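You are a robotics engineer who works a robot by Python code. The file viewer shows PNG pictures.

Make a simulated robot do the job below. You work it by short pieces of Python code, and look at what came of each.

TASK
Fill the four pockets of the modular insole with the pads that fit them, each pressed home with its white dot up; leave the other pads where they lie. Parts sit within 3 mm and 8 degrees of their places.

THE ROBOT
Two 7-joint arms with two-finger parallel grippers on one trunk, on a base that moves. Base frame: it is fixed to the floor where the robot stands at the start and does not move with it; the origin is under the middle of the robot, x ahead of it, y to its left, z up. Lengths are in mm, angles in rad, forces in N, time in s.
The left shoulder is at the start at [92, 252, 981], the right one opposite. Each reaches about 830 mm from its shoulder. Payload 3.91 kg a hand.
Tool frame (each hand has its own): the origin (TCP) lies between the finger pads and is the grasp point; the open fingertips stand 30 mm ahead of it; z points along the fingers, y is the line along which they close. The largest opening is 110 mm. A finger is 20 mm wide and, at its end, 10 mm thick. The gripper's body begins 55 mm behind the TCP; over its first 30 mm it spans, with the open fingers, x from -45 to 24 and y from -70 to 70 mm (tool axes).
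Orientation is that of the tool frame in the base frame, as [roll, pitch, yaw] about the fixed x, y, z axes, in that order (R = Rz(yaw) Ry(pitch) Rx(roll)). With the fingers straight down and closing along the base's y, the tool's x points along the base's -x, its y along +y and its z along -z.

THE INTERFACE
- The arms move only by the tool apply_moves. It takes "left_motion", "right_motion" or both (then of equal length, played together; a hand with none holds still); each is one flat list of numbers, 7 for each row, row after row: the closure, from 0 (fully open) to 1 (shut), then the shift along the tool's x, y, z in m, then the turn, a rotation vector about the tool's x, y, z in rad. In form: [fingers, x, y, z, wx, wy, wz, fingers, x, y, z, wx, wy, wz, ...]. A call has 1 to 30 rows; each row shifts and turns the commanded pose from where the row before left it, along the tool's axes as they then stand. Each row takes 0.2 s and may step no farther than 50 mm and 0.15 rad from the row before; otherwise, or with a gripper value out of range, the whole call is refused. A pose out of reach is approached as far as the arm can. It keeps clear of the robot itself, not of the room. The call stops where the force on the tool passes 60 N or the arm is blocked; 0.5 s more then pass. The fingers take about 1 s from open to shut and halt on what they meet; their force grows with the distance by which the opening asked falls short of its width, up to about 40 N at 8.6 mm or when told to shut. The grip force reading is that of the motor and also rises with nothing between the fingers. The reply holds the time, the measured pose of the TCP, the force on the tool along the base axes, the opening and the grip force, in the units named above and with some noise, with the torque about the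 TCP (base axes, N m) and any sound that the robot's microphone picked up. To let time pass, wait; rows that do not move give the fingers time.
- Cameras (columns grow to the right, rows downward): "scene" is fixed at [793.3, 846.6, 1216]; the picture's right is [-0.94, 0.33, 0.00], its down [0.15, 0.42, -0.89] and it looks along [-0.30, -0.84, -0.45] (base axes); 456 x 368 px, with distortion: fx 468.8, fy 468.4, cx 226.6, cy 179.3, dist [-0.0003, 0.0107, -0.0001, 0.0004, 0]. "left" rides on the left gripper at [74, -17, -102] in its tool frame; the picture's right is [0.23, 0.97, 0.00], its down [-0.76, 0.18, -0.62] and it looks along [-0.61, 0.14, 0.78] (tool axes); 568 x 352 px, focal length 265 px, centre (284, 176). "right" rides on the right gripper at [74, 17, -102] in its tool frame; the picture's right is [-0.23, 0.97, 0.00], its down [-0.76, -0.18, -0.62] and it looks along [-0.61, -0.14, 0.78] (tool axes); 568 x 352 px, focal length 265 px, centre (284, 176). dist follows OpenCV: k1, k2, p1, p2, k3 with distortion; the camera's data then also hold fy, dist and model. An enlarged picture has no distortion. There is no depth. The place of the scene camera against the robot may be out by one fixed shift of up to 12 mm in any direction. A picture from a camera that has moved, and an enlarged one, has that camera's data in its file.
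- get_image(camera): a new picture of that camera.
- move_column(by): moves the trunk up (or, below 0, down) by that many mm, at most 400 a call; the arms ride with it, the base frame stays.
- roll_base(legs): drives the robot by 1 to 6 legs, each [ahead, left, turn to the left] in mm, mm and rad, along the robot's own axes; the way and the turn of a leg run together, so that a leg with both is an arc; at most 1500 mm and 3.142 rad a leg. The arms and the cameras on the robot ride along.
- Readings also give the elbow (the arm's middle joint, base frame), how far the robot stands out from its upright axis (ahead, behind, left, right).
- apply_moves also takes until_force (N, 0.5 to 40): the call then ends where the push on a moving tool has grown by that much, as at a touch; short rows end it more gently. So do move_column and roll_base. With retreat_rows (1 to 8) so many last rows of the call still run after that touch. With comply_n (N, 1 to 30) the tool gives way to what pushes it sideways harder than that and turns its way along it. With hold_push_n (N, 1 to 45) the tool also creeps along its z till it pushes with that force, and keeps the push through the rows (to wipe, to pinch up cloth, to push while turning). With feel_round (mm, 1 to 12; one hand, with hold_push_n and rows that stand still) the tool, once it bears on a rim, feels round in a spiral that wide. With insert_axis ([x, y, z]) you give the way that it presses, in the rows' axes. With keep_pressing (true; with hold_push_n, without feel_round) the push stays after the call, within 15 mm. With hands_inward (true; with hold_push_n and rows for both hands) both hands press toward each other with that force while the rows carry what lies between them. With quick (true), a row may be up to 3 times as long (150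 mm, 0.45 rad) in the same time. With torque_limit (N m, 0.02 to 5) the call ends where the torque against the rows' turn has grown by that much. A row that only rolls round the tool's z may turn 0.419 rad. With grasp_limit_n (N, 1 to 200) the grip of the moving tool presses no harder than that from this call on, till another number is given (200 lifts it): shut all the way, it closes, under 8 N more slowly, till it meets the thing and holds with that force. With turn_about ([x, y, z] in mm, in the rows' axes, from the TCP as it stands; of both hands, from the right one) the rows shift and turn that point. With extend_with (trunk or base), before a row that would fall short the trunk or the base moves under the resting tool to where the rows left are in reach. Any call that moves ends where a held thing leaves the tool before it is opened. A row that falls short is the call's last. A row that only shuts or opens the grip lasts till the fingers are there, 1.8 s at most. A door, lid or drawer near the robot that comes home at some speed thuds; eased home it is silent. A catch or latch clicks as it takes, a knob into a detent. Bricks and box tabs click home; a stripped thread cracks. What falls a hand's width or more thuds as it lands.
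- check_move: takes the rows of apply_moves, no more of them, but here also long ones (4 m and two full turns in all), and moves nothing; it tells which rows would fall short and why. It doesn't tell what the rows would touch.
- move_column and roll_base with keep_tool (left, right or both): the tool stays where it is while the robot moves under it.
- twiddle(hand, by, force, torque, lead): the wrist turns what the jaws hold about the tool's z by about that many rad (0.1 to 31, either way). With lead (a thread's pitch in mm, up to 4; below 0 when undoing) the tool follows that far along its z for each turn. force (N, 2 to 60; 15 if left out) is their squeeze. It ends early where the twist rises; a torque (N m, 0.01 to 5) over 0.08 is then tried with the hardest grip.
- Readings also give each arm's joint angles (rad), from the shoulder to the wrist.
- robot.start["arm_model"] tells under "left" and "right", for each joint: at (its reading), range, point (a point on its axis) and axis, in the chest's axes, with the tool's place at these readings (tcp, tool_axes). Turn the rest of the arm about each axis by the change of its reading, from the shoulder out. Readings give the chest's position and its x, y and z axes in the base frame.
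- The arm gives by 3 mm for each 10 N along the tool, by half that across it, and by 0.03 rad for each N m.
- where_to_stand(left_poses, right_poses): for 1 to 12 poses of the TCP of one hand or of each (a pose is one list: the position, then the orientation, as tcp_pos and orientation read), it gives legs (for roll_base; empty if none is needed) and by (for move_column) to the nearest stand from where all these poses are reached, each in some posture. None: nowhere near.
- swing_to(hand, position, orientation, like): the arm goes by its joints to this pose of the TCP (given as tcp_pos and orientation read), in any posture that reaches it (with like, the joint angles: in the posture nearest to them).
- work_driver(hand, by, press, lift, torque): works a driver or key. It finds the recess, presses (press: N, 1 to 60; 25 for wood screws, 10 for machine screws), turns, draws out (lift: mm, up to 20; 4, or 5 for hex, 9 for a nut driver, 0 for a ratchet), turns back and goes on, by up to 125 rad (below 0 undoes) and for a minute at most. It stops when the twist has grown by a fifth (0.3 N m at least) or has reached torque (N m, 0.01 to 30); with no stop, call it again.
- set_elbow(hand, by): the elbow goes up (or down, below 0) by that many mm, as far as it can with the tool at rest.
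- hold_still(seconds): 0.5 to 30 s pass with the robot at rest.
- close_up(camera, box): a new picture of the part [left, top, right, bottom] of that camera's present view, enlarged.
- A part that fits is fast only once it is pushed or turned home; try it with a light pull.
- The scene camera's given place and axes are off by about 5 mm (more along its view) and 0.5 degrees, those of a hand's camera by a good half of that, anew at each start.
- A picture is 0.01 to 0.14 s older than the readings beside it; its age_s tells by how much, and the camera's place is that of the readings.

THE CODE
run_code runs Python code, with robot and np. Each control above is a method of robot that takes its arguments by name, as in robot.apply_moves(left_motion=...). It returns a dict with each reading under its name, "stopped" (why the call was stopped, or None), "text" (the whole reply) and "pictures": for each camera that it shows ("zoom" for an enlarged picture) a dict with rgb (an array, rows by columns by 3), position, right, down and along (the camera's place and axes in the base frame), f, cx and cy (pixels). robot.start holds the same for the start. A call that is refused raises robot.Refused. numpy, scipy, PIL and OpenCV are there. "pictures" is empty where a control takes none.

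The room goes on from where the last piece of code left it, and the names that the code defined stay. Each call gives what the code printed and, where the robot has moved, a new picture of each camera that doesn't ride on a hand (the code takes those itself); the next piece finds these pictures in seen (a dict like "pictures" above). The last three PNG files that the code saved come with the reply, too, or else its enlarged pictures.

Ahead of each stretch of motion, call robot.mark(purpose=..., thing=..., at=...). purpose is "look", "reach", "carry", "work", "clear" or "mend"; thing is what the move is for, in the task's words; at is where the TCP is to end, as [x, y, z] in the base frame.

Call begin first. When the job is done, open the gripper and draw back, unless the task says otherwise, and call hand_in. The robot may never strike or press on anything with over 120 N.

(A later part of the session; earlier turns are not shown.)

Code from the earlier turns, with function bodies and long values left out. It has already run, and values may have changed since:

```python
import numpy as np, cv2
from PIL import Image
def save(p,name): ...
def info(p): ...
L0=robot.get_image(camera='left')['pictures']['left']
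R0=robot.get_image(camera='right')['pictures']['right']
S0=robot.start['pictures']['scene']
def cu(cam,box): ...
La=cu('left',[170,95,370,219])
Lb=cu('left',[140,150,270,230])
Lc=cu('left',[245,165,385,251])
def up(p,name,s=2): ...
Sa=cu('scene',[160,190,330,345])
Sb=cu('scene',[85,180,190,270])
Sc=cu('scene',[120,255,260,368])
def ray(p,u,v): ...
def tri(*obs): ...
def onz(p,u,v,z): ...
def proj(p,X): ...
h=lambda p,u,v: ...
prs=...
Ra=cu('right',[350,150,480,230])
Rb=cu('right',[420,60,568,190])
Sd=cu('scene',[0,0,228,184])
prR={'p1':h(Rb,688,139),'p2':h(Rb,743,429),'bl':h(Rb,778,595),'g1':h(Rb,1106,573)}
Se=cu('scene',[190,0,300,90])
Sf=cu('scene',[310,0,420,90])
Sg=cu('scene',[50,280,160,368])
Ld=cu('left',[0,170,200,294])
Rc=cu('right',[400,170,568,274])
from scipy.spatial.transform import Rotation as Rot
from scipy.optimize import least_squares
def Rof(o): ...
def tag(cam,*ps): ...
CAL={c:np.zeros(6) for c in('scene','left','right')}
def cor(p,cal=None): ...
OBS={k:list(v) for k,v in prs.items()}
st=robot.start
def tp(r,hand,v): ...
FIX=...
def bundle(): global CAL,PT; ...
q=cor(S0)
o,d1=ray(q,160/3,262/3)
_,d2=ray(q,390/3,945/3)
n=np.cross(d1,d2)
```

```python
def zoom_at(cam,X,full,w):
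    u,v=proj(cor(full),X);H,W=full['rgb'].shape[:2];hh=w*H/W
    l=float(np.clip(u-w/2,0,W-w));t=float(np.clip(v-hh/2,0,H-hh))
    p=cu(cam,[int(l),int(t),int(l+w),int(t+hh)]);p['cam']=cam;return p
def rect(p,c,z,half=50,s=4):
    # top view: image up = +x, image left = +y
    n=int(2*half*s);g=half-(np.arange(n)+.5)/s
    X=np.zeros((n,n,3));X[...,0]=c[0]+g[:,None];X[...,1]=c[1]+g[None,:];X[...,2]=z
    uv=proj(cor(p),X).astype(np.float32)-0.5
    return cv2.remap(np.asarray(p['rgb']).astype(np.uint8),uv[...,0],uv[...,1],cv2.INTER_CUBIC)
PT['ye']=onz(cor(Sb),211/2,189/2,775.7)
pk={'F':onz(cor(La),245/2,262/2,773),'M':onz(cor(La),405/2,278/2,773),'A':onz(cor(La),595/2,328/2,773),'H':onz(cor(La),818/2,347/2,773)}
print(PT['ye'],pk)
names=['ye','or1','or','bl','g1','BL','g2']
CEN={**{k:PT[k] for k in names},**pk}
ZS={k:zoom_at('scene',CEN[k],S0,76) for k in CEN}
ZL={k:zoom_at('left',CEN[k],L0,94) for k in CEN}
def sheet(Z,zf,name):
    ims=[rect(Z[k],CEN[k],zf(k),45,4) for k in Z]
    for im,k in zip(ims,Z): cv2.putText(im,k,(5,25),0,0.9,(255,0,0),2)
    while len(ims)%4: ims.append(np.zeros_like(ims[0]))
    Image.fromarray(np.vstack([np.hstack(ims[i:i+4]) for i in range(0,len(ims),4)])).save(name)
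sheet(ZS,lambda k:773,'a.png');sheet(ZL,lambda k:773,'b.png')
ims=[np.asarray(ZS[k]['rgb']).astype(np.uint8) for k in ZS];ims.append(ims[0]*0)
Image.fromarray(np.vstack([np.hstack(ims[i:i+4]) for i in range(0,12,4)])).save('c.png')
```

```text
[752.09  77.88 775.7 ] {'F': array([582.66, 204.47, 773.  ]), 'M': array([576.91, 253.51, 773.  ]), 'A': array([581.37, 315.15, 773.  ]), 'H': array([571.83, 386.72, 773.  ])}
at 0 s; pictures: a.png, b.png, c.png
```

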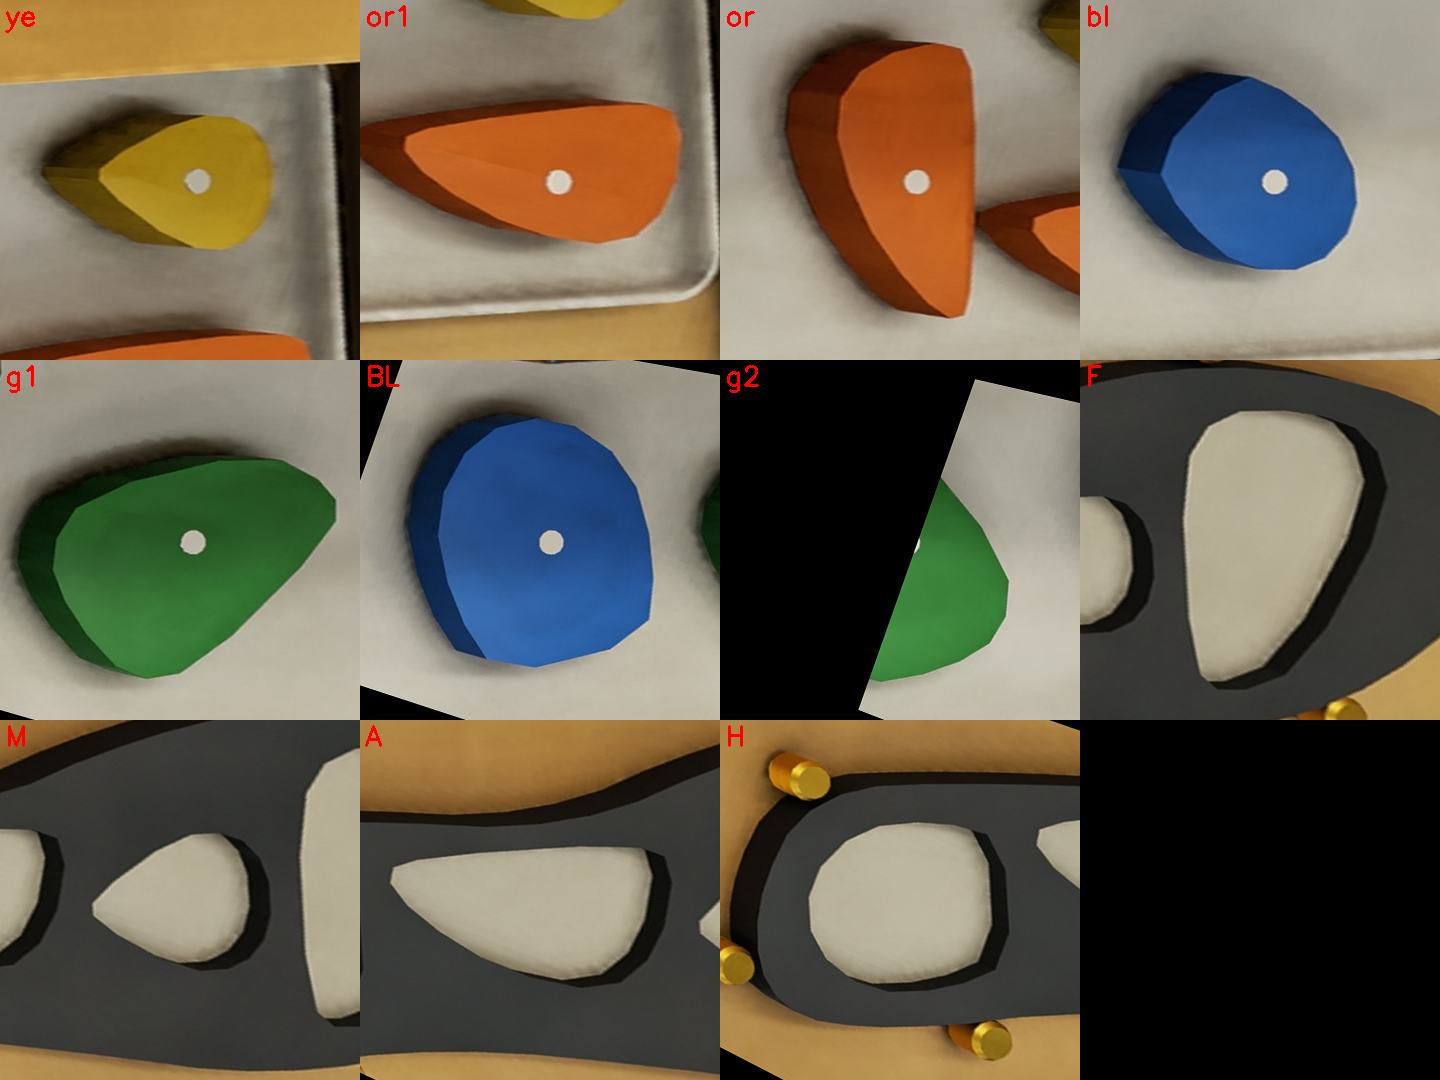

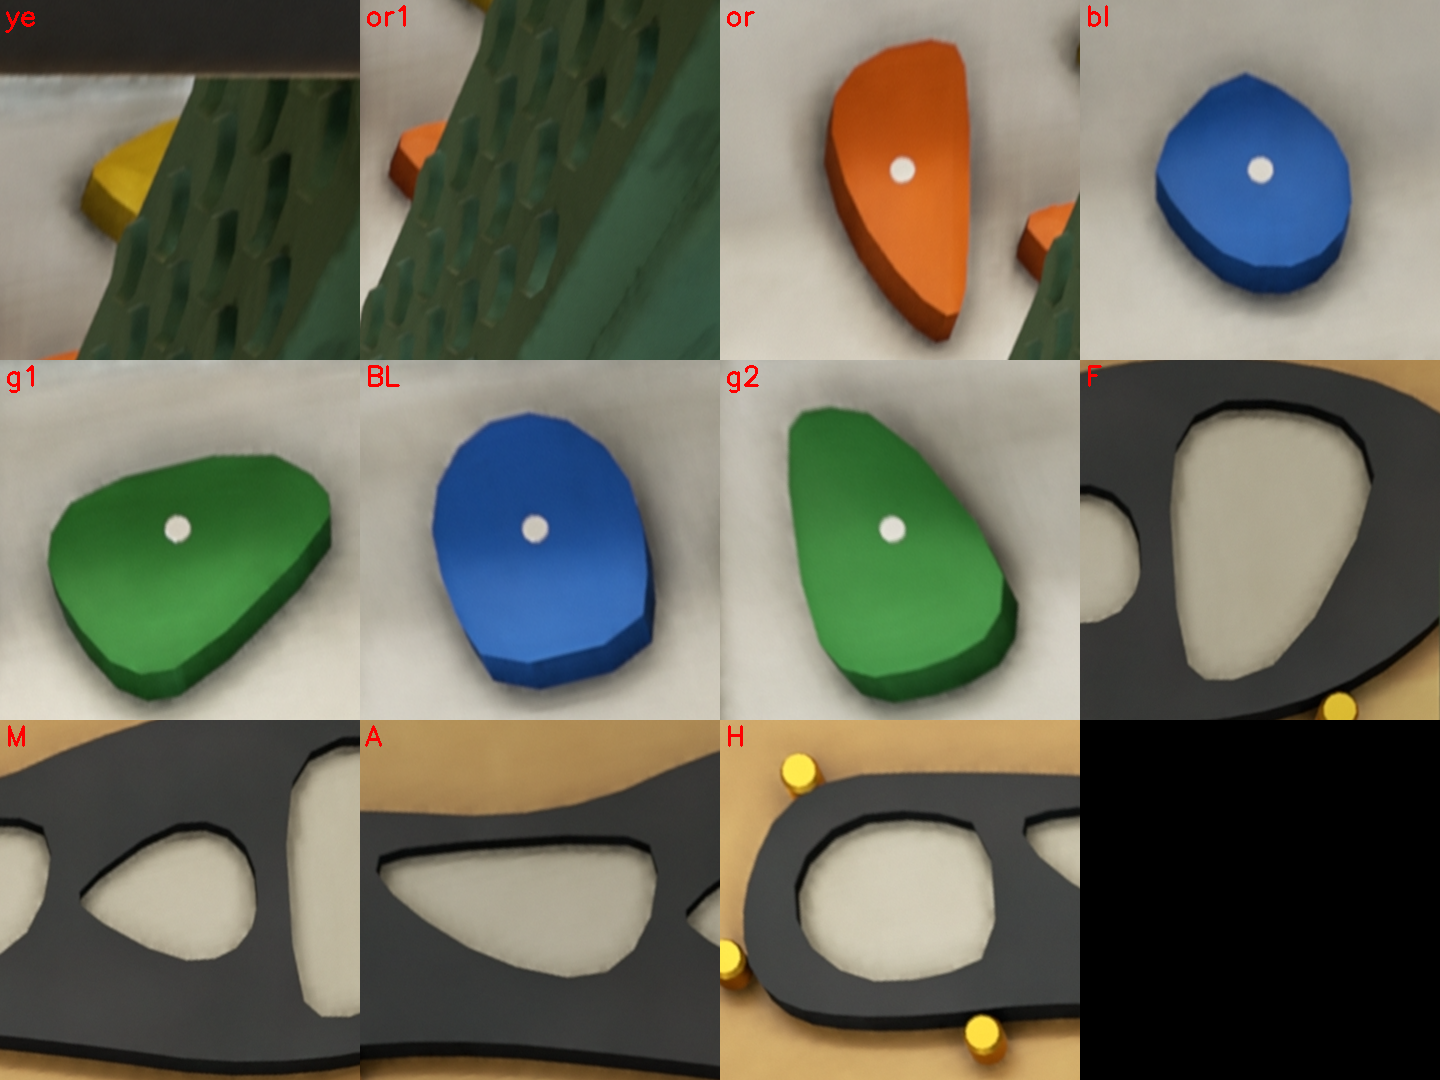

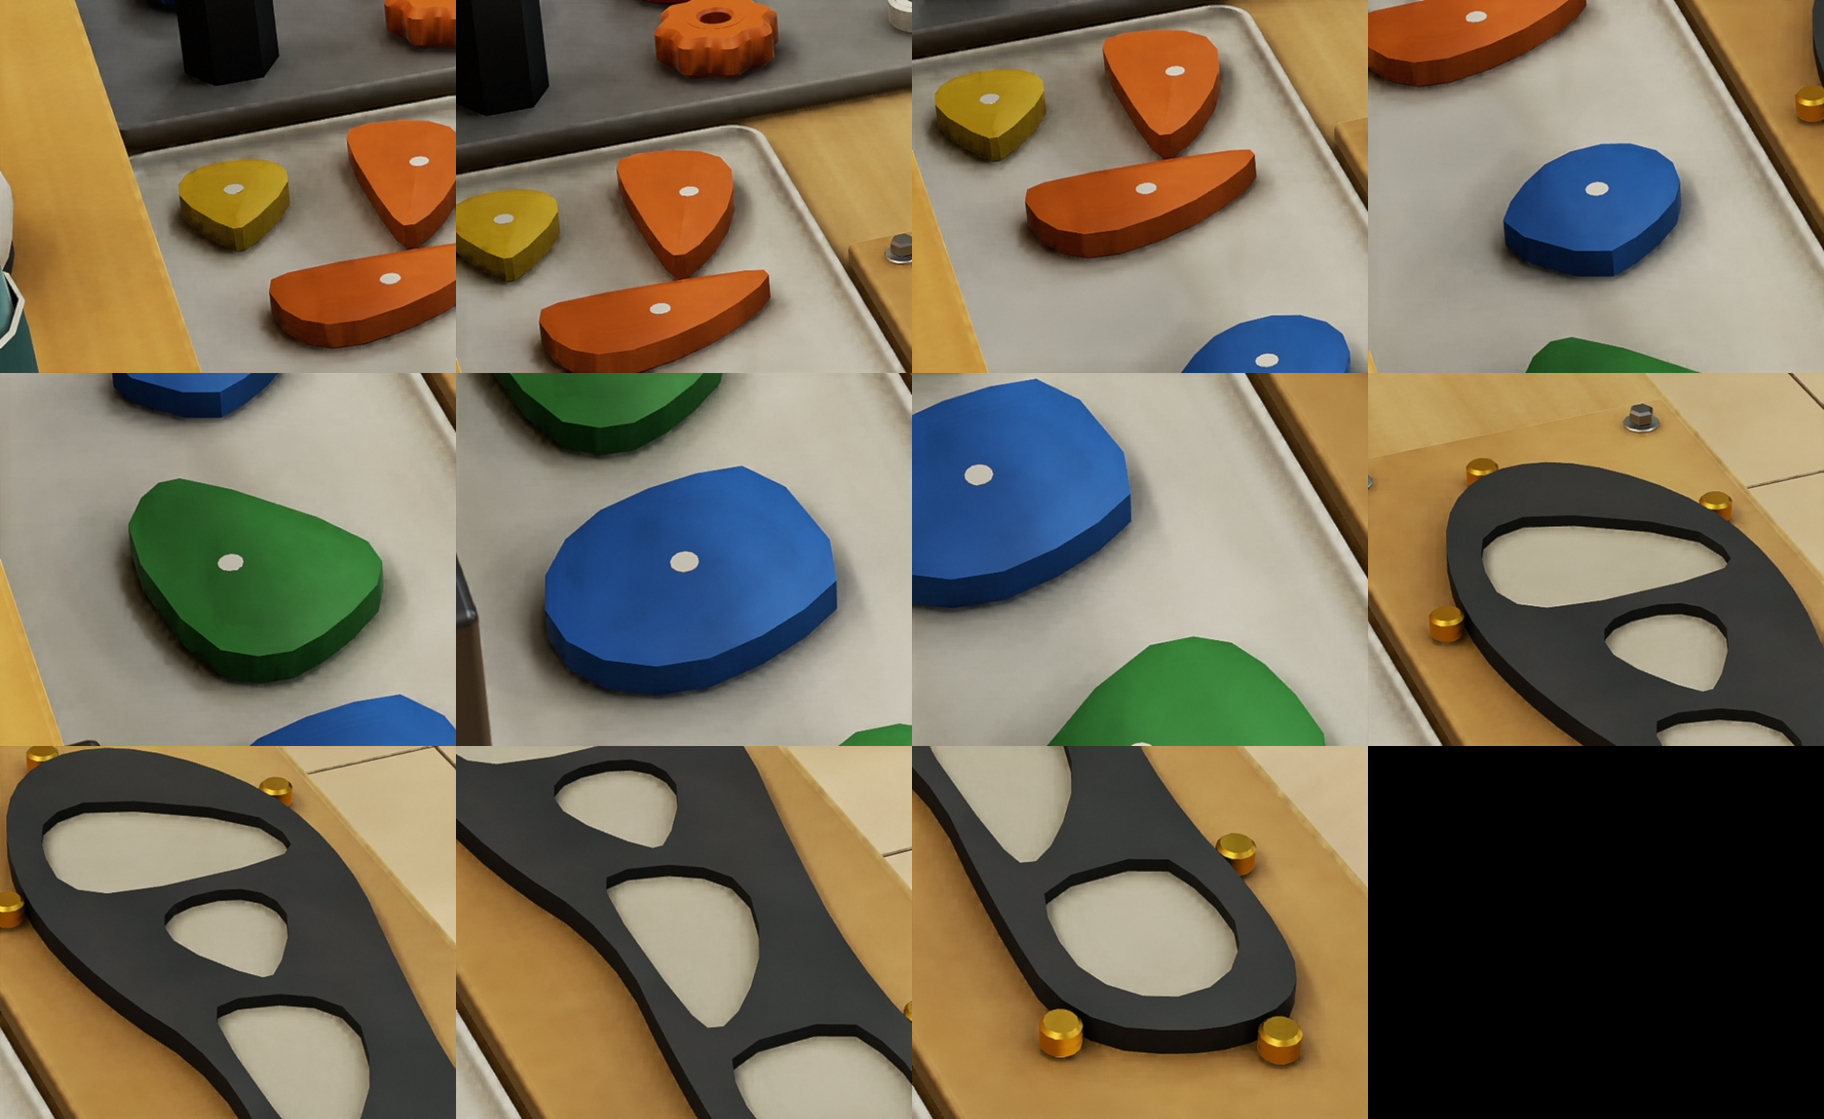

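```python
from scipy import ndimage as ndi
def hullpts(mask,S):
    cs,_=cv2.findContours(mask.astype(np.uint8),cv2.RETR_EXTERNAL,cv2.CHAIN_APPROX_NONE)
    c=max(cs,key=len);return (c[:,0,:]+0.5)/S
def back(p,uv,z):
    q=cor(p);d=q['along']+np.outer((uv[:,0]-q['cx'])/q['f'],q['right'])+np.outer((uv[:,1]-q['cy'])/q['f'],q['down'])
    return (q['position']+d*((z-q['position'][2])/d[:,2])[:,None])[:,:2]
def rim(p,c,N=180):
    g=np.asarray(p['rgb']).astype(float).mean(2);c0=proj(cor(p),c);out=[]
    sc=p['f']/np.linalg.norm(p['position']-c)
    for a in np.arange(N)*2*np.pi/N:
        r=np.arange(0,60*sc,0.25);uv=c0+np.outer(r,[np.cos(a),np.sin(a)])
        v=ndi.map_coordinates(g,[uv[:,1]-.5,uv[:,0]-.5],order=1,mode='nearest')
        i=np.argmax(v<70)
        w=v[i:i+int(4*4*sc)]
        top=np.median(w[w>40]) if (w>40).any() else 55
        if w[:int(4*1.5*sc)].min()<32:
            j=i+np.argmin(w[:int(4*1.5*sc)]);k=j+np.argmax(v[j:]>40)
        else:
            k=np.argmax(v<105)
        out.append(uv[k])
    return np.array(out)
ANG=np.arange(120)*2*np.pi/120;DIR=np.stack([np.cos(ANG),np.sin(ANG)],1)
sup=lambda P:(P@DIR.T).max(0)
RIM={}
for k in pk:
    a,b=rim(ZS[k],pk[k]),rim(ZL[k],pk[k]);RIM[k]=(a,b)
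    zs=np.arange(770,778,.1);e=[np.std(sup(back(ZS[k],a,z))-sup(back(ZL[k],b,z))) for z in zs]
    z=zs[np.argmin(e)];print(k,z,min(e),np.mean(sup(back(ZS[k],a,z))-sup(back(ZL[k],b,z))))
ims=[]
for j,Z in enumerate((ZS,ZL)):
  row=[]
  for k in pk:
    im=np.asarray(Z[k]['rgb']).astype(np.uint8).copy()
    for u,v in RIM[k][j]: im[int(v),int(u)]=(255,0,0)
    row.append(im[:352,(56 if j else 0):(56 if j else 0)+456])
  ims.append(np.hstack(row))
Image.fromarray(np.vstack(ims)).save('a.png')
```

```text
F 775.5000000000013 0.2309368018941598 -0.019427974238759985
M 775.5000000000013 0.2781184324540517 0.06996896642209506
A 775.6000000000013 0.21341167380572854 -0.01623453382156573
H 774.8000000000011 4.7934392373869 -2.6351758966947925
at 0 s; pictures: a.png
```

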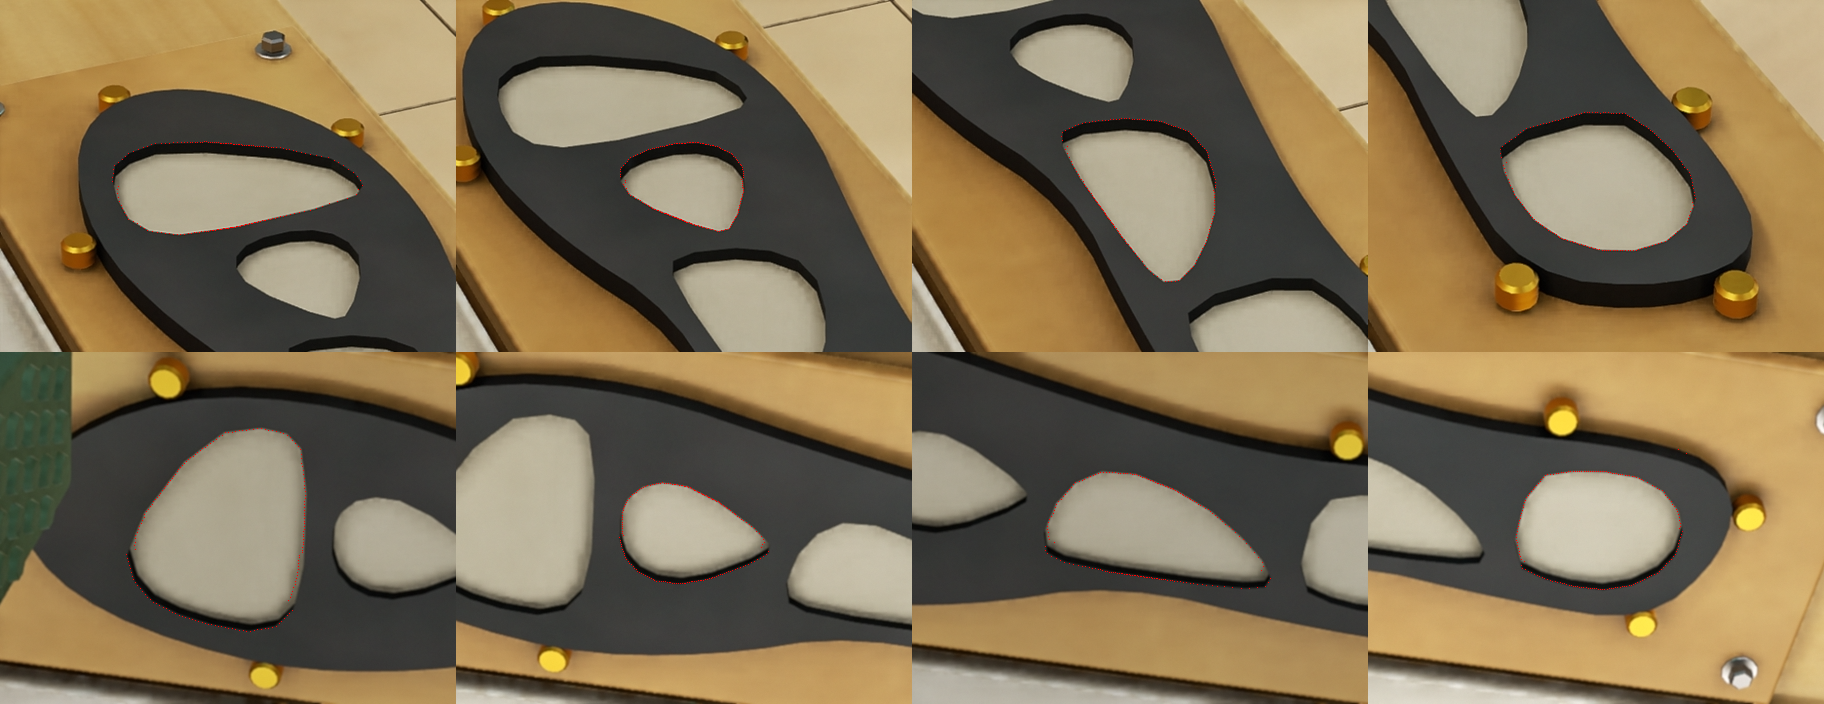

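```python
ZT=775.6
def hull(P):
    return cv2.convexHull(P.astype(np.float32))[:,0,:].astype(float)
def cent(P):
    m=cv2.moments((P-P.mean(0)).astype(np.float32));return P.mean(0)+[m['m10']/m['m00'],m['m01']/m['m00']]
POC={};TPL={}
for k in pk:
    P=hull(back(ZS[k],RIM[k][0],ZT));POC[k]=cent(P);TPL[k]=P-POC[k];print(k,POC[k],np.ptp(P,axis=0),cv2.contourArea(TPL[k].astype(np.float32)))
def padmask(p,c,col):
    a=np.asarray(p['rgb']).astype(float);a=ndi.gaussian_filter(a,(0.7,0.7,0))
    mx=a.max(2);mn=a.min(2);s=(mx-mn)/(mx+5)
    R,G,B=a[...,0],a[...,1],a[...,2]
    m=s>0.38
    if col=='b': m&=(B>G)
    if col=='g': m&=(G>R)&(G>B)
    if col=='o': m&=(R>1.4*G)
    if col=='y': m&=(R>G)&(R<1.5*G)&(G>B)
    m=ndi.binary_fill_holes(ndi.binary_opening(m,iterations=1));lab,n=ndi.label(m)
    u,v=proj(cor(p),c);return lab==lab[int(v),int(u)]
def R2(t): return np.array([[np.cos(t),-np.sin(t)],[np.sin(t),np.cos(t)]])
def fitpad(views,T,c0,zt=ZT,th0=None,H=None):
    obs=[sup(back(p,hullpts(m,1),zt))+0.5*np.linalg.norm(p['position']-[*c0[:2],zt])/p['f'] for p,m in views]
    cams=[cor(p)['position'] for p,m in views]
    def res(x):
        P=T@R2(x[2]).T+x[:2];r=[]
        for o,cp in zip(obs,cams):
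            hh=x[4] if H is None else H
            B=cp[:2]+(P-cp[:2])*(cp[2]-zt)/(cp[2]-zt+hh)
            r.append(sup(np.vstack([P,B]))+x[3]-o)
        return np.concatenate(r)
    out=[]
    for t in (np.arange(12)*np.pi/6 if th0 is None else [th0]):
        s=least_squares(res,[c0[0],c0[1],t,0,8.],bounds=([0,-500,-10,-9,5],[2000,1000,10,9,12]));out.append((np.sqrt(np.mean(s.fun**2)),s.x))
    out.sort(key=lambda a:a[0]);return out[0]
FIT={}
for k,col,pp in (('ye','y','M'),('or1','o','A'),('or','o','A'),('bl','b','H'),('BL','b','H'),('g1','g','F'),('g2','g','F')):
    vs=[]
    if k!='g2': vs.append((ZS[k],padmask(ZS[k],CEN[k],col)))
    if k not in('ye','or1'): vs.append((ZL[k],padmask(ZL[k],CEN[k],col)))
    for mir in (1,-1):
        e,x=fitpad(vs,TPL[pp]*[mir,1],CEN[k])
        print(k,pp,mir,'rms %.2f'%e,x[:2],'ang %.1f'%((np.degrees(x[2])+180)%360-180),'off %.2f h %.1f'%(x[3],x[4]),'dot',CEN[k][:2]-x[:2])
        if mir==1: FIT[k]=x
```

```text
F [584.4  204.87] [69.35 50.95] 2697.4012255422485
M [577.48 253.95] [34.03 44.54] 1087.83221120824
A [580.53 316.69] [35.22 70.02] 1811.6132674796804
H [571.37 386.5 ] [42.14 49.99] 1734.3024221832275
ye M 1 rms 0.62 [752.85  79.33] ang -10.4 off 0.67 h 7.4 dot [-0.76 -1.45]
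ye M -1 rms 0.64 [752.83  79.34] ang -3.4 off 0.68 h 7.4 dot [-0.74 -1.46]
or1 A 1 rms 10.99 [708.75 104.69] ang -18.2 off 9.00 h 12.0 dot [-14.19 -24.75]
or1 A -1 rms 10.56 [710.29 108.95] ang 157.0 off 9.00 h 12.0 dot [-15.73 -29.01]
or A 1 rms 17.94 [710.72 124.71] ang -28.1 off 9.00 h 9.0 dot [ 4.14 22.19]
or A -1 rms 17.96 [713.08 122.89] ang -43.8 off 9.00 h 9.2 dot [ 1.78 24.01]
bl H 1 rms 0.61 [699.3  245.58] ang 133.0 off -1.59 h 10.6 dot [-0.57 -1.09]
bl H -1 rms 0.61 [699.3  245.59] ang 140.0 off -1.59 h 10.6 dot [-0.56 -1.1 ]
BL H 1 rms 0.47 [703.92 420.63] ang -81.2 off 4.52 h 10.3 dot [ 1.15 -0.03]
BL H -1 rms 0.47 [703.92 420.62] ang -74.2 off 4.52 h 10.3 dot [ 1.14 -0.02]
g1 F 1 rms 0.54 [707.81 339.58] ang 132.4 off -1.64 h 10.7 dot [4.29 0.26]
g1 F -1 rms 1.24 [707.46 339.42] ang -80.0 off -1.64 h 10.7 dot [4.64 0.42]
g2 F 1 rms 1.11 [689.08 504.79] ang -136.9 off -0.98 h 7.7 dot [ 4.61 -2.75]
g2 F -1 rms 0.18 [689.11 504.36] ang 10.6 off -0.87 h 7.3 dot [ 4.59 -2.32]
at 0 s; pictures: none, as the robot has not moved
```

```python
def padmask(p,c,col,poly=None,op=6):
    a=np.asarray(p['rgb']).astype(float);a=ndi.gaussian_filter(a,(0.6,0.6,0))
    R,G,B=a[...,0],a[...,1],a[...,2]
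    if col=='b': m=(B-R)>0.25*(B+10)
    if col=='g': m=((G-R)>0.18*(G+10))&((G-B)>0.3*(G+5))
    if col=='o': m=(R-G)>0.33*(R+10)
    if col=='y': m=((G-B)>0.52*(G+8))&(R>G)&(R<1.55*G)
    m=ndi.binary_fill_holes(ndi.binary_closing(m,iterations=1))
    e=ndi.binary_erosion(m,iterations=op);lab,n=ndi.label(e)
    u,v=proj(cor(p),c);l=lab[int(v),int(u)]
    d,(iy,ix)=ndi.distance_transform_edt(lab==0,return_indices=True)
    m=m&(lab[iy,ix]==l)&(d<op*2)
    lab,n=ndi.label(m)
    return lab==lab[int(v),int(u)]
def overlay(p,polys,s=1):
    im=cv2.resize(np.asarray(p['rgb']).astype(np.uint8),None,fx=s,fy=s,interpolation=cv2.INTER_CUBIC)
    for P,colr in polys:
        uv=(proj(cor(p),P)*s-0.5);cv2.polylines(im,[np.round(uv*16).astype(np.int32)],True,colr,1,cv2.LINE_AA,4)
    return im
def P3(T,x,z): 
    P=T@R2(x[2]).T+x[:2];return np.c_[P,np.full(len(P),z)]
ims=[]
for k,col,pp in (('ye','y','M'),('or1','o','A'),('or','o','A'),('bl','b','H'),('BL','b','H'),('g1','g','F'),('g2','g','F')):
    vs=[]
    if k!='g2': vs.append((ZS[k],padmask(ZS[k],CEN[k],col)))
    if k not in('ye','or1'): vs.append((ZL[k],padmask(ZL[k],CEN[k],col)))
    for mir in (1,-1):
        e,x=fitpad(vs,TPL[pp]*[mir,1],CEN[k])
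        print(k,pp,mir,'rms %.2f'%e,x[:2],'ang %.1f'%((np.degrees(x[2])+180)%360-180),'off %.2f h %.1f'%(x[3],x[4]),'dot',CEN[k][:2]-x[:2])
        if mir==1: FIT[k]=x
    for p,m in vs:
        im=overlay(p,[(P3(TPL[pp],FIT[k],ZT),(255,0,0))]);im[m&~ndi.binary_erosion(m)]=(0,255,255)
        ims.append(im[:352,:456])
Image.fromarray(np.vstack([np.hstack((ims+[ims[0]*0])[i:i+4]) for i in range(0,12,4)])).save('a.png')
```

```text
ye M 1 rms 0.18 [752.25  78.86] ang -7.5 off -0.44 h 7.6 dot [-0.16 -0.98]
ye M -1 rms 0.21 [752.22  78.86] ang -0.6 off -0.44 h 7.6 dot [-0.14 -0.98]
or1 A 1 rms 10.59 [708.51 104.56] ang -17.5 off 9.00 h 12.0 dot [-13.96 -24.62]
or1 A -1 rms 10.17 [710.03 108.84] ang 157.2 off 9.00 h 12.0 dot [-15.48 -28.9 ]
or A 1 rms 17.87 [710.49 124.92] ang -27.2 off 9.00 h 8.4 dot [ 4.38 21.98]
or A -1 rms 17.88 [712.85 123.12] ang -43.5 off 9.00 h 8.7 dot [ 2.01 23.78]
bl H 1 rms 0.62 [699.31 245.57] ang 133.0 off -1.43 h 10.7 dot [-0.57 -1.09]
bl H -1 rms 0.62 [699.3  245.58] ang 140.0 off -1.43 h 10.7 dot [-0.57 -1.1 ]
BL H 1 rms 0.44 [703.94 420.64] ang -81.2 off 4.68 h 10.3 dot [ 1.13 -0.04]
BL H -1 rms 0.45 [703.94 420.63] ang -74.2 off 4.68 h 10.3 dot [ 1.12 -0.03]
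g1 F 1 rms 0.49 [707.73 339.59] ang 132.5 off -1.46 h 10.5 dot [4.37 0.25]
g1 F -1 rms 1.21 [707.38 339.42] ang -79.9 off -1.47 h 10.6 dot [4.72 0.41]
g2 F 1 rms 1.12 [689.25 504.94] ang -137.0 off -0.80 h 8.0 dot [ 4.45 -2.9 ]
g2 F -1 rms 0.20 [689.27 504.5 ] ang 10.5 off -0.69 h 7.7 dot [ 4.43 -2.46]
at 0 s; pictures: a.png
```

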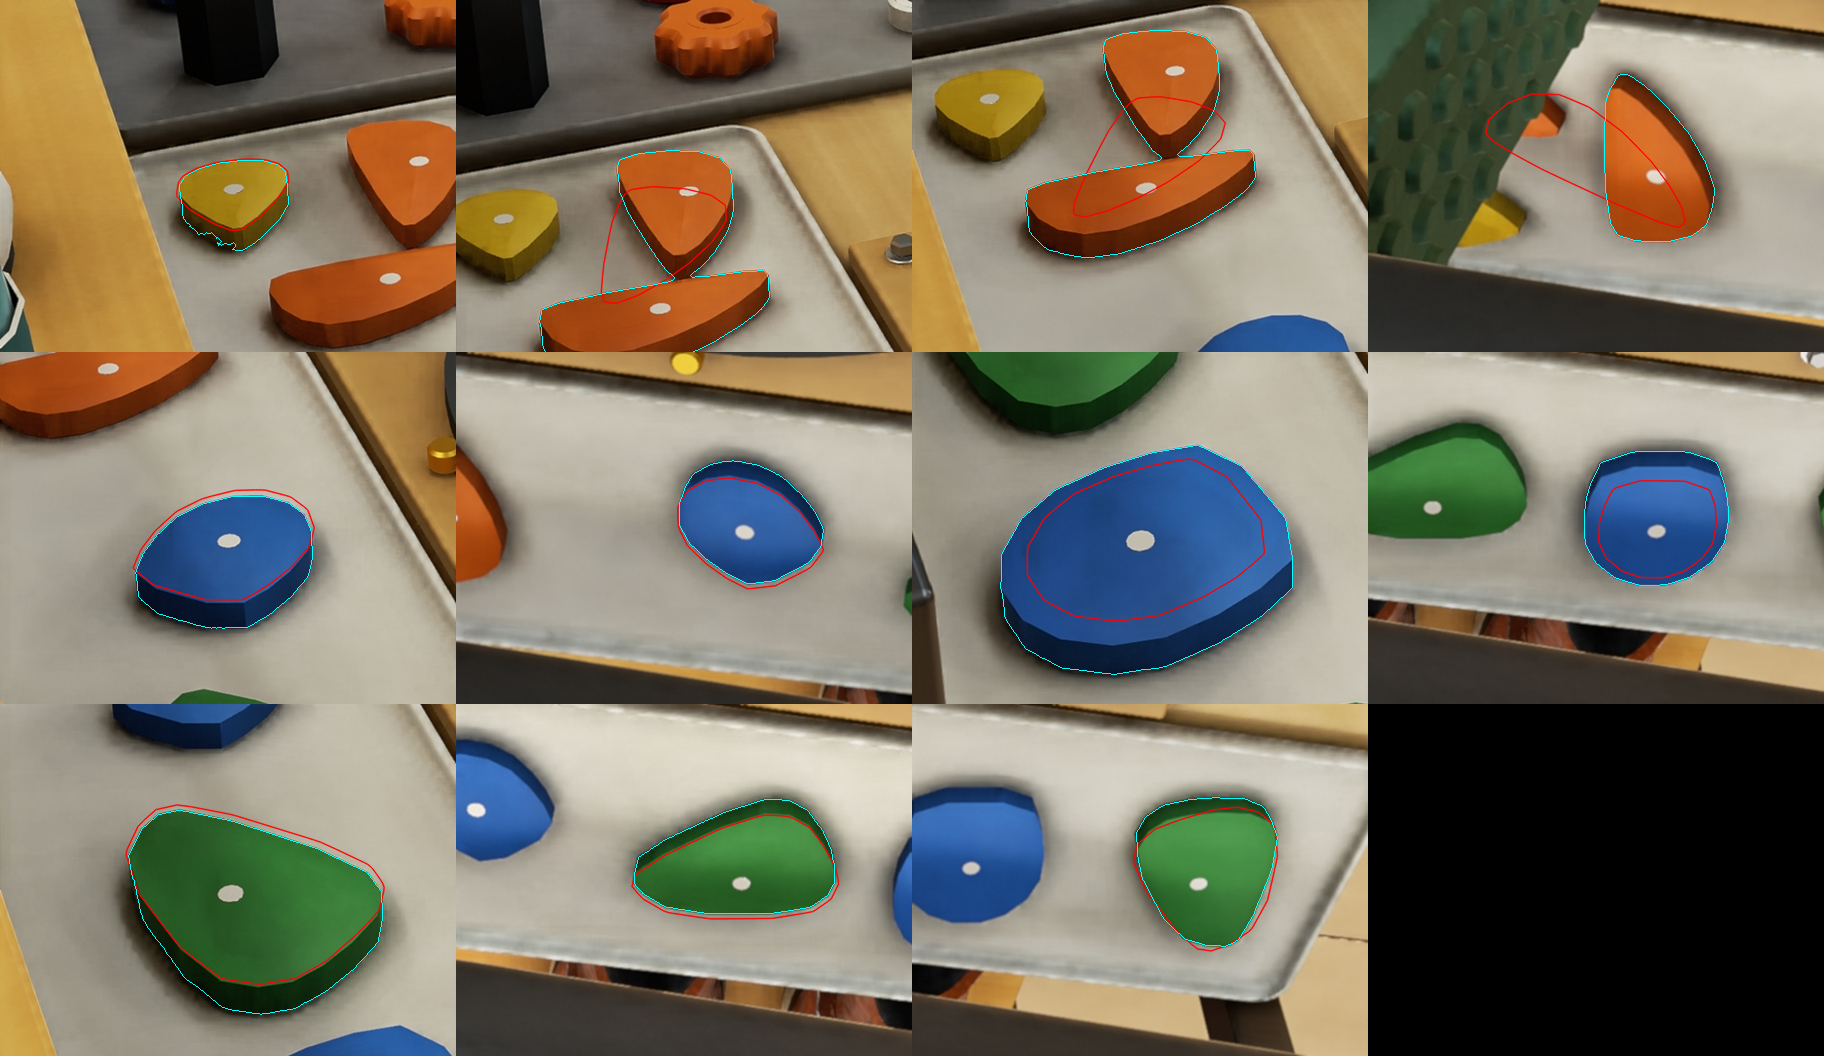

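```python
for k,col,pp in (('bl','b','H'),('g1','g','F')):
    vs=[(ZS[k],padmask(ZS[k],CEN[k],col)),(ZL[k],padmask(ZL[k],CEN[k],col))]
    for zt in (773,773.5,774,774.5,775):
        e,x=fitpad(vs,TPL[pp],CEN[k],zt,FIT[k][2]);print(k,zt,'%.2f'%e,x,np.degrees(x[2]))
ZP=774.0
for k,col,pp in (('ye','y','M'),('or1','o','A'),('or','o','A'),('bl','b','H'),('BL','b','H'),('g1','g','F'),('g2','g','F')):
    vs=[]
    if k!='g2': vs.append((ZS[k],padmask(ZS[k],CEN[k],col,op=11)))
    if k not in('ye','or1'): vs.append((ZL[k],padmask(ZL[k],CEN[k],col)))
    for mir in (1,-1):
        e,x=fitpad(vs,TPL[pp]*[mir,1],CEN[k],ZP)
        print(k,pp,mir,'rms %.2f'%e,x[:2],'ang %.1f'%((np.degrees(x[2])+180)%360-180),'off %.2f h %.1f'%(x[3],x[4]),'dot',CEN[k][:2]-x[:2])
        if mir==(-1 if k in('or','g2') else 1): FIT[k]=x
import matplotlib
```

```text
bl 773 0.36 [699.63 244.98   2.34   0.04   6.82] 134.2105269892243
bl 773.5 0.22 [699.57 245.09   2.34  -0.24   7.56] 133.98980273004184
bl 774 0.17 [699.51 245.2    2.33  -0.53   8.29] 133.76085832806248
bl 774.5 0.27 [699.44 245.32   2.33  -0.81   9.03] 133.5139318179871
bl 775 0.42 [699.38 245.43   2.33  -1.09   9.77] 133.27832987585634
g1 773 0.43 [708.03 339.25   2.3    0.06   6.26] 131.73641580735966
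g1 773.5 0.30 [707.97 339.31   2.3   -0.24   7.08] 131.89326531294594
g1 774 0.21 [707.92 339.38   2.3   -0.53   7.9 ] 132.03569536038395
g1 774.5 0.23 [707.86 339.44   2.31  -0.82   8.73] 132.17685372374729
g1 775 0.33 [707.8  339.51   2.31  -1.11   9.55] 132.3199487489631
ye M 1 rms 0.18 [752.1   75.96] ang -7.5 off -0.39 h 7.7 dot [-0.01  1.92]
ye M -1 rms 0.21 [752.07  75.97] ang -0.6 off -0.39 h 7.7 dot [0.02 1.92]
or1 A 1 rms 0.16 [697.93  76.9 ] ang 3.1 off -0.35 h 8.0 dot [-3.37  3.03]
or1 A -1 rms 2.22 [700.79  76.83] ang -13.5 off -0.24 h 7.8 dot [-6.24  3.11]
or A 1 rms 2.12 [719.2  141.42] ang 109.8 off -0.66 h 8.6 dot [-4.33  5.48]
or A -1 rms 0.33 [718.6  144.22] ang 93.3 off -0.63 h 8.6 dot [-3.74  2.67]
bl H 1 rms 0.17 [699.51 245.2 ] ang 133.8 off -0.53 h 8.3 dot [-0.77 -0.72]
bl H -1 rms 0.17 [699.5  245.21] ang 140.8 off -0.52 h 8.3 dot [-0.76 -0.73]
BL H 1 rms 0.33 [704.07 420.53] ang -79.9 off 5.61 h 7.6 dot [0.99 0.06]
BL H -1 rms 0.33 [704.08 420.53] ang -72.8 off 5.61 h 7.6 dot [0.99 0.07]
g1 F 1 rms 0.21 [707.92 339.38] ang 132.0 off -0.53 h 7.9 dot [4.19 0.46]
g1 F -1 rms 1.14 [707.57 339.21] ang -80.3 off -0.54 h 7.9 dot [4.53 0.62]
g2 F 1 rms 1.12 [690.77 505.9 ] ang -137.0 off -0.71 h 8.2 dot [ 2.92 -3.86]
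g2 F -1 rms 0.20 [690.79 505.46] ang 10.5 off -0.60 h 7.8 dot [ 2.9  -3.42]
Traceback (most recent call last):
  File "code13", line 15, in <module>
    import matplotlib
ModuleNotFoundError: No module named 'matplotlib'
at 0 s; pictures: none, as the robot has not moved
```

```python
# pocket depth from the far wall in the scene view
for k in pk:
    p=ZS[k];g=np.asarray(p['rgb']).astype(float).mean(2);lab,_=ndi.label(g>80);u,v=proj(cor(p),[*POC[k],ZT]);m=lab==lab[int(v),int(u)]
    fl=hullpts(m,1);cp=cor(p)['position'];d=POC[k]-cp[:2];D=np.linalg.norm(d);d/=D
    a=(back(p,fl-[0,.5],ZT)@d).max();b=(back(p,RIM[k][0],ZT)@d).max();print(k,'depth',(b-a)*(cp[2]-ZT)/(D+20))
# widths and contact places over closing direction (in pocket frame)
for k,rng in (('M',range(-40,41,4)),('A',range(-110,-69,3)),('H',range(-115,-70,3)),('F',range(-115,-65,3))):
    print(k)
    for a in rng:
        t=np.radians(a);yv=np.array([-np.sin(t),np.cos(t)]);xv=np.array([np.cos(t),np.sin(t)])
        T=TPL[k];T=np.vstack([np.linspace(T[i],T[(i+1)%len(T)],20) for i in range(len(T))]);s=T@yv;x=T@xv
        A=x[s>s.max()-.3];B=x[s<s.min()+.3]
        print(' ',a,'w %.1f mid %.1f  + [%.1f %.1f]  - [%.1f %.1f]'%(np.ptp(s),(s.max()+s.min())/2,A.min(),A.max(),B.min(),B.max()))
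RD=np.diag([-1.,1,-1])
def Rh(psi,tilt=0): return Rot.from_euler('z',psi,degrees=True).as_matrix()@Rot.from_euler('y',-tilt,degrees=True).as_matrix()@RD
def pose(p,R): return [*map(float,p),*map(float,Rot.from_matrix(R).as_euler('xyz'))]
print(Rh(0,12))
PS=[pose([750,76,799],Rh(-11,12)),pose([577,254,805],Rh(-3.5,12)),pose([698,72,799],Rh(-90)),pose([580,312,805],Rh(-93)),pose([699,245,799],Rh(40)),pose([571,386,805],Rh(-93)),pose([708,339,799],Rh(42)),pose([584,205,805],Rh(-90))]
print(robot.where_to_stand(left_poses=PS)['text'])
```

```text
F depth 3.798700099961277
M depth 3.728000714517572
A depth 3.6843483351469795
H depth 3.9245220485138943
M
  -40 w 38.9 mid -0.3  + [-16.4 -11.5]  - [-2.1 4.4]
  -36 w 40.1 mid 0.1  + [-15.1 -12.0]  - [-2.6 3.5]
  -32 w 41.1 mid 0.5  + [-13.8 -11.4]  - [-1.4 2.5]
  -28 w 42.0 mid 1.0  + [-12.5 -10.3]  - [-2.1 1.9]
  -24 w 42.7 mid 1.4  + [-11.1 -9.1]  - [-3.0 1.8]
  -20 w 43.2 mid 1.8  + [-9.7 -7.6]  - [-3.9 2.2]
  -16 w 43.6 mid 2.1  + [-8.2 -6.1]  - [-4.8 3.0]
  -12 w 44.0 mid 2.3  + [-6.8 -4.6]  - [-4.4 2.3]
  -8 w 44.4 mid 2.5  + [-5.5 -3.0]  - [-3.3 1.5]
  -4 w 44.6 mid 2.6  + [-4.4 -1.4]  - [-3.3 1.0]
  0 w 44.5 mid 2.7  + [-3.0 0.2]  - [-4.0 3.3]
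  4 w 44.4 mid 2.8  + [-1.6 1.9]  - [-4.6 4.8]
  8 w 44.6 mid 2.7  + [0.0 3.3]  - [-1.4 3.9]
  12 w 44.6 mid 2.6  + [1.7 4.6]  - [-1.0 3.2]
  16 w 44.4 mid 2.4  + [3.3 5.8]  - [-1.8 3.6]
  20 w 44.0 mid 2.3  + [4.8 7.1]  - [-2.6 4.9]
  24 w 43.6 mid 2.0  + [6.3 8.5]  - [-3.0 4.3]
  28 w 43.2 mid 1.6  + [7.8 9.9]  - [-1.3 3.3]
  32 w 42.6 mid 1.2  + [9.4 11.3]  - [-1.5 2.5]
  36 w 41.9 mid 0.9  + [10.6 12.7]  - [-2.3 2.2]
  40 w 40.9 mid 0.5  + [11.8 14.1]  - [-3.2 2.9]
A
  -110 w 39.8 mid 2.4  + [18.3 23.0]  - [-4.5 4.3]
  -107 w 38.8 mid 1.8  + [18.8 23.9]  - [-2.0 4.8]
  -104 w 37.8 mid 1.3  + [19.2 24.2]  - [-2.0 9.8]
  -101 w 36.8 mid 0.6  + [18.6 24.6]  - [-0.9 13.1]
  -98 w 36.2 mid -0.3  + [16.0 25.1]  - [5.7 12.6]
  -95 w 35.7 mid -1.1  + [11.9 24.8]  - [7.0 12.0]
  -92 w 35.3 mid -1.8  + [5.7 22.0]  - [7.4 11.4]
  -89 w 35.2 mid -2.3  + [0.0 15.8]  - [6.8 11.2]
  -86 w 35.4 mid -2.7  + [-22.7 10.4]  - [6.1 12.4]
  -83 w 36.7 mid -2.4  + [-32.1 -12.4]  - [5.4 16.1]
  -80 w 38.8 mid -1.9  + [-32.2 -24.5]  - [5.3 15.4]
  -77 w 41.1 mid -1.5  + [-32.8 -26.1]  - [9.4 14.3]
  -74 w 43.3 mid -1.1  + [-33.6 -26.0]  - [9.8 13.2]
  -71 w 45.5 mid -0.7  + [-33.0 -25.9]  - [9.5 12.2]
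H
  -115 w 46.8 mid 0.8  + [6.7 9.6]  - [-6.8 -1.9]
  -112 w 46.0 mid 0.7  + [7.0 10.7]  - [-7.4 -1.2]
  -109 w 45.2 mid 0.6  + [6.7 11.9]  - [-8.1 1.5]
  -106 w 44.4 mid 0.4  + [4.7 12.9]  - [-8.1 1.2]
  -103 w 43.9 mid 0.1  + [3.4 13.7]  - [-4.9 0.3]
  -100 w 43.4 mid -0.0  + [2.4 12.1]  - [-4.5 -0.4]
  -97 w 42.9 mid -0.1  + [-1.3 10.2]  - [-5.0 -0.9]
  -94 w 42.5 mid -0.1  + [-1.8 8.9]  - [-5.8 -0.7]
  -91 w 42.3 mid -0.0  + [-1.6 5.0]  - [-6.6 1.0]
  -88 w 41.9 mid 0.1  + [-3.8 4.5]  - [-7.3 5.0]
  -85 w 41.9 mid -0.1  + [-7.2 4.7]  - [-3.6 5.0]
  -82 w 42.3 mid 0.0  + [-6.5 1.1]  - [-1.5 5.7]
  -79 w 42.5 mid 0.1  + [-5.7 -0.8]  - [-1.6 9.8]
  -76 w 43.0 mid 0.1  + [-5.1 -0.8]  - [-0.9 10.1]
  -73 w 43.5 mid -0.1  + [-5.0 -0.3]  - [3.1 10.1]
F
  -115 w 73.4 mid -3.3  + [2.3 7.5]  - [2.4 3.7]
  -112 w 73.2 mid -3.5  + [0.6 9.2]  - [0.3 1.8]
  -109 w 72.8 mid -3.7  + [0.7 10.5]  - [-1.5 -0.3]
  -106 w 72.6 mid -3.7  + [1.9 8.8]  - [-3.6 -2.1]
  -103 w 72.2 mid -3.7  + [2.7 7.7]  - [-5.7 -3.9]
  -100 w 71.5 mid -3.7  + [3.0 8.6]  - [-7.8 -5.5]
  -97 w 70.7 mid -3.7  + [-3.0 9.7]  - [-9.6 -6.5]
  -94 w 70.0 mid -3.5  + [-6.6 8.6]  - [-11.6 -6.0]
  -91 w 69.4 mid -3.2  + [-9.0 3.7]  - [-13.6 -6.0]
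  -88 w 69.2 mid -2.8  + [-8.0 1.5]  - [-15.3 -7.4]
  -85 w 68.9 mid -2.4  + [-6.4 -1.2]  - [-14.6 -8.9]
  -82 w 68.6 mid -2.0  + [-5.0 -1.5]  - [-15.0 -10.5]
  -79 w 68.1 mid -1.5  + [-3.3 -0.6]  - [-16.1 -11.9]
  -76 w 67.4 mid -1.1  + [-2.0 0.7]  - [-17.3 -12.8]
  -73 w 66.6 mid -0.7  + [-1.0 2.0]  - [-18.7 -11.9]
  -70 w 65.5 mid -0.3  + [-1.0 3.5]  - [-20.0 -8.9]
  -67 w 64.7 mid -0.1  + [-3.5 5.2]  - [-17.8 -10.1]
[[-0.98  0.    0.21]
 [ 0.    1.    0.  ]
 [-0.21  0.   -0.98]]
legs: [[150.0, 0.0, 0.0]]
by: 0.0
at 0 s; pictures: scene
```

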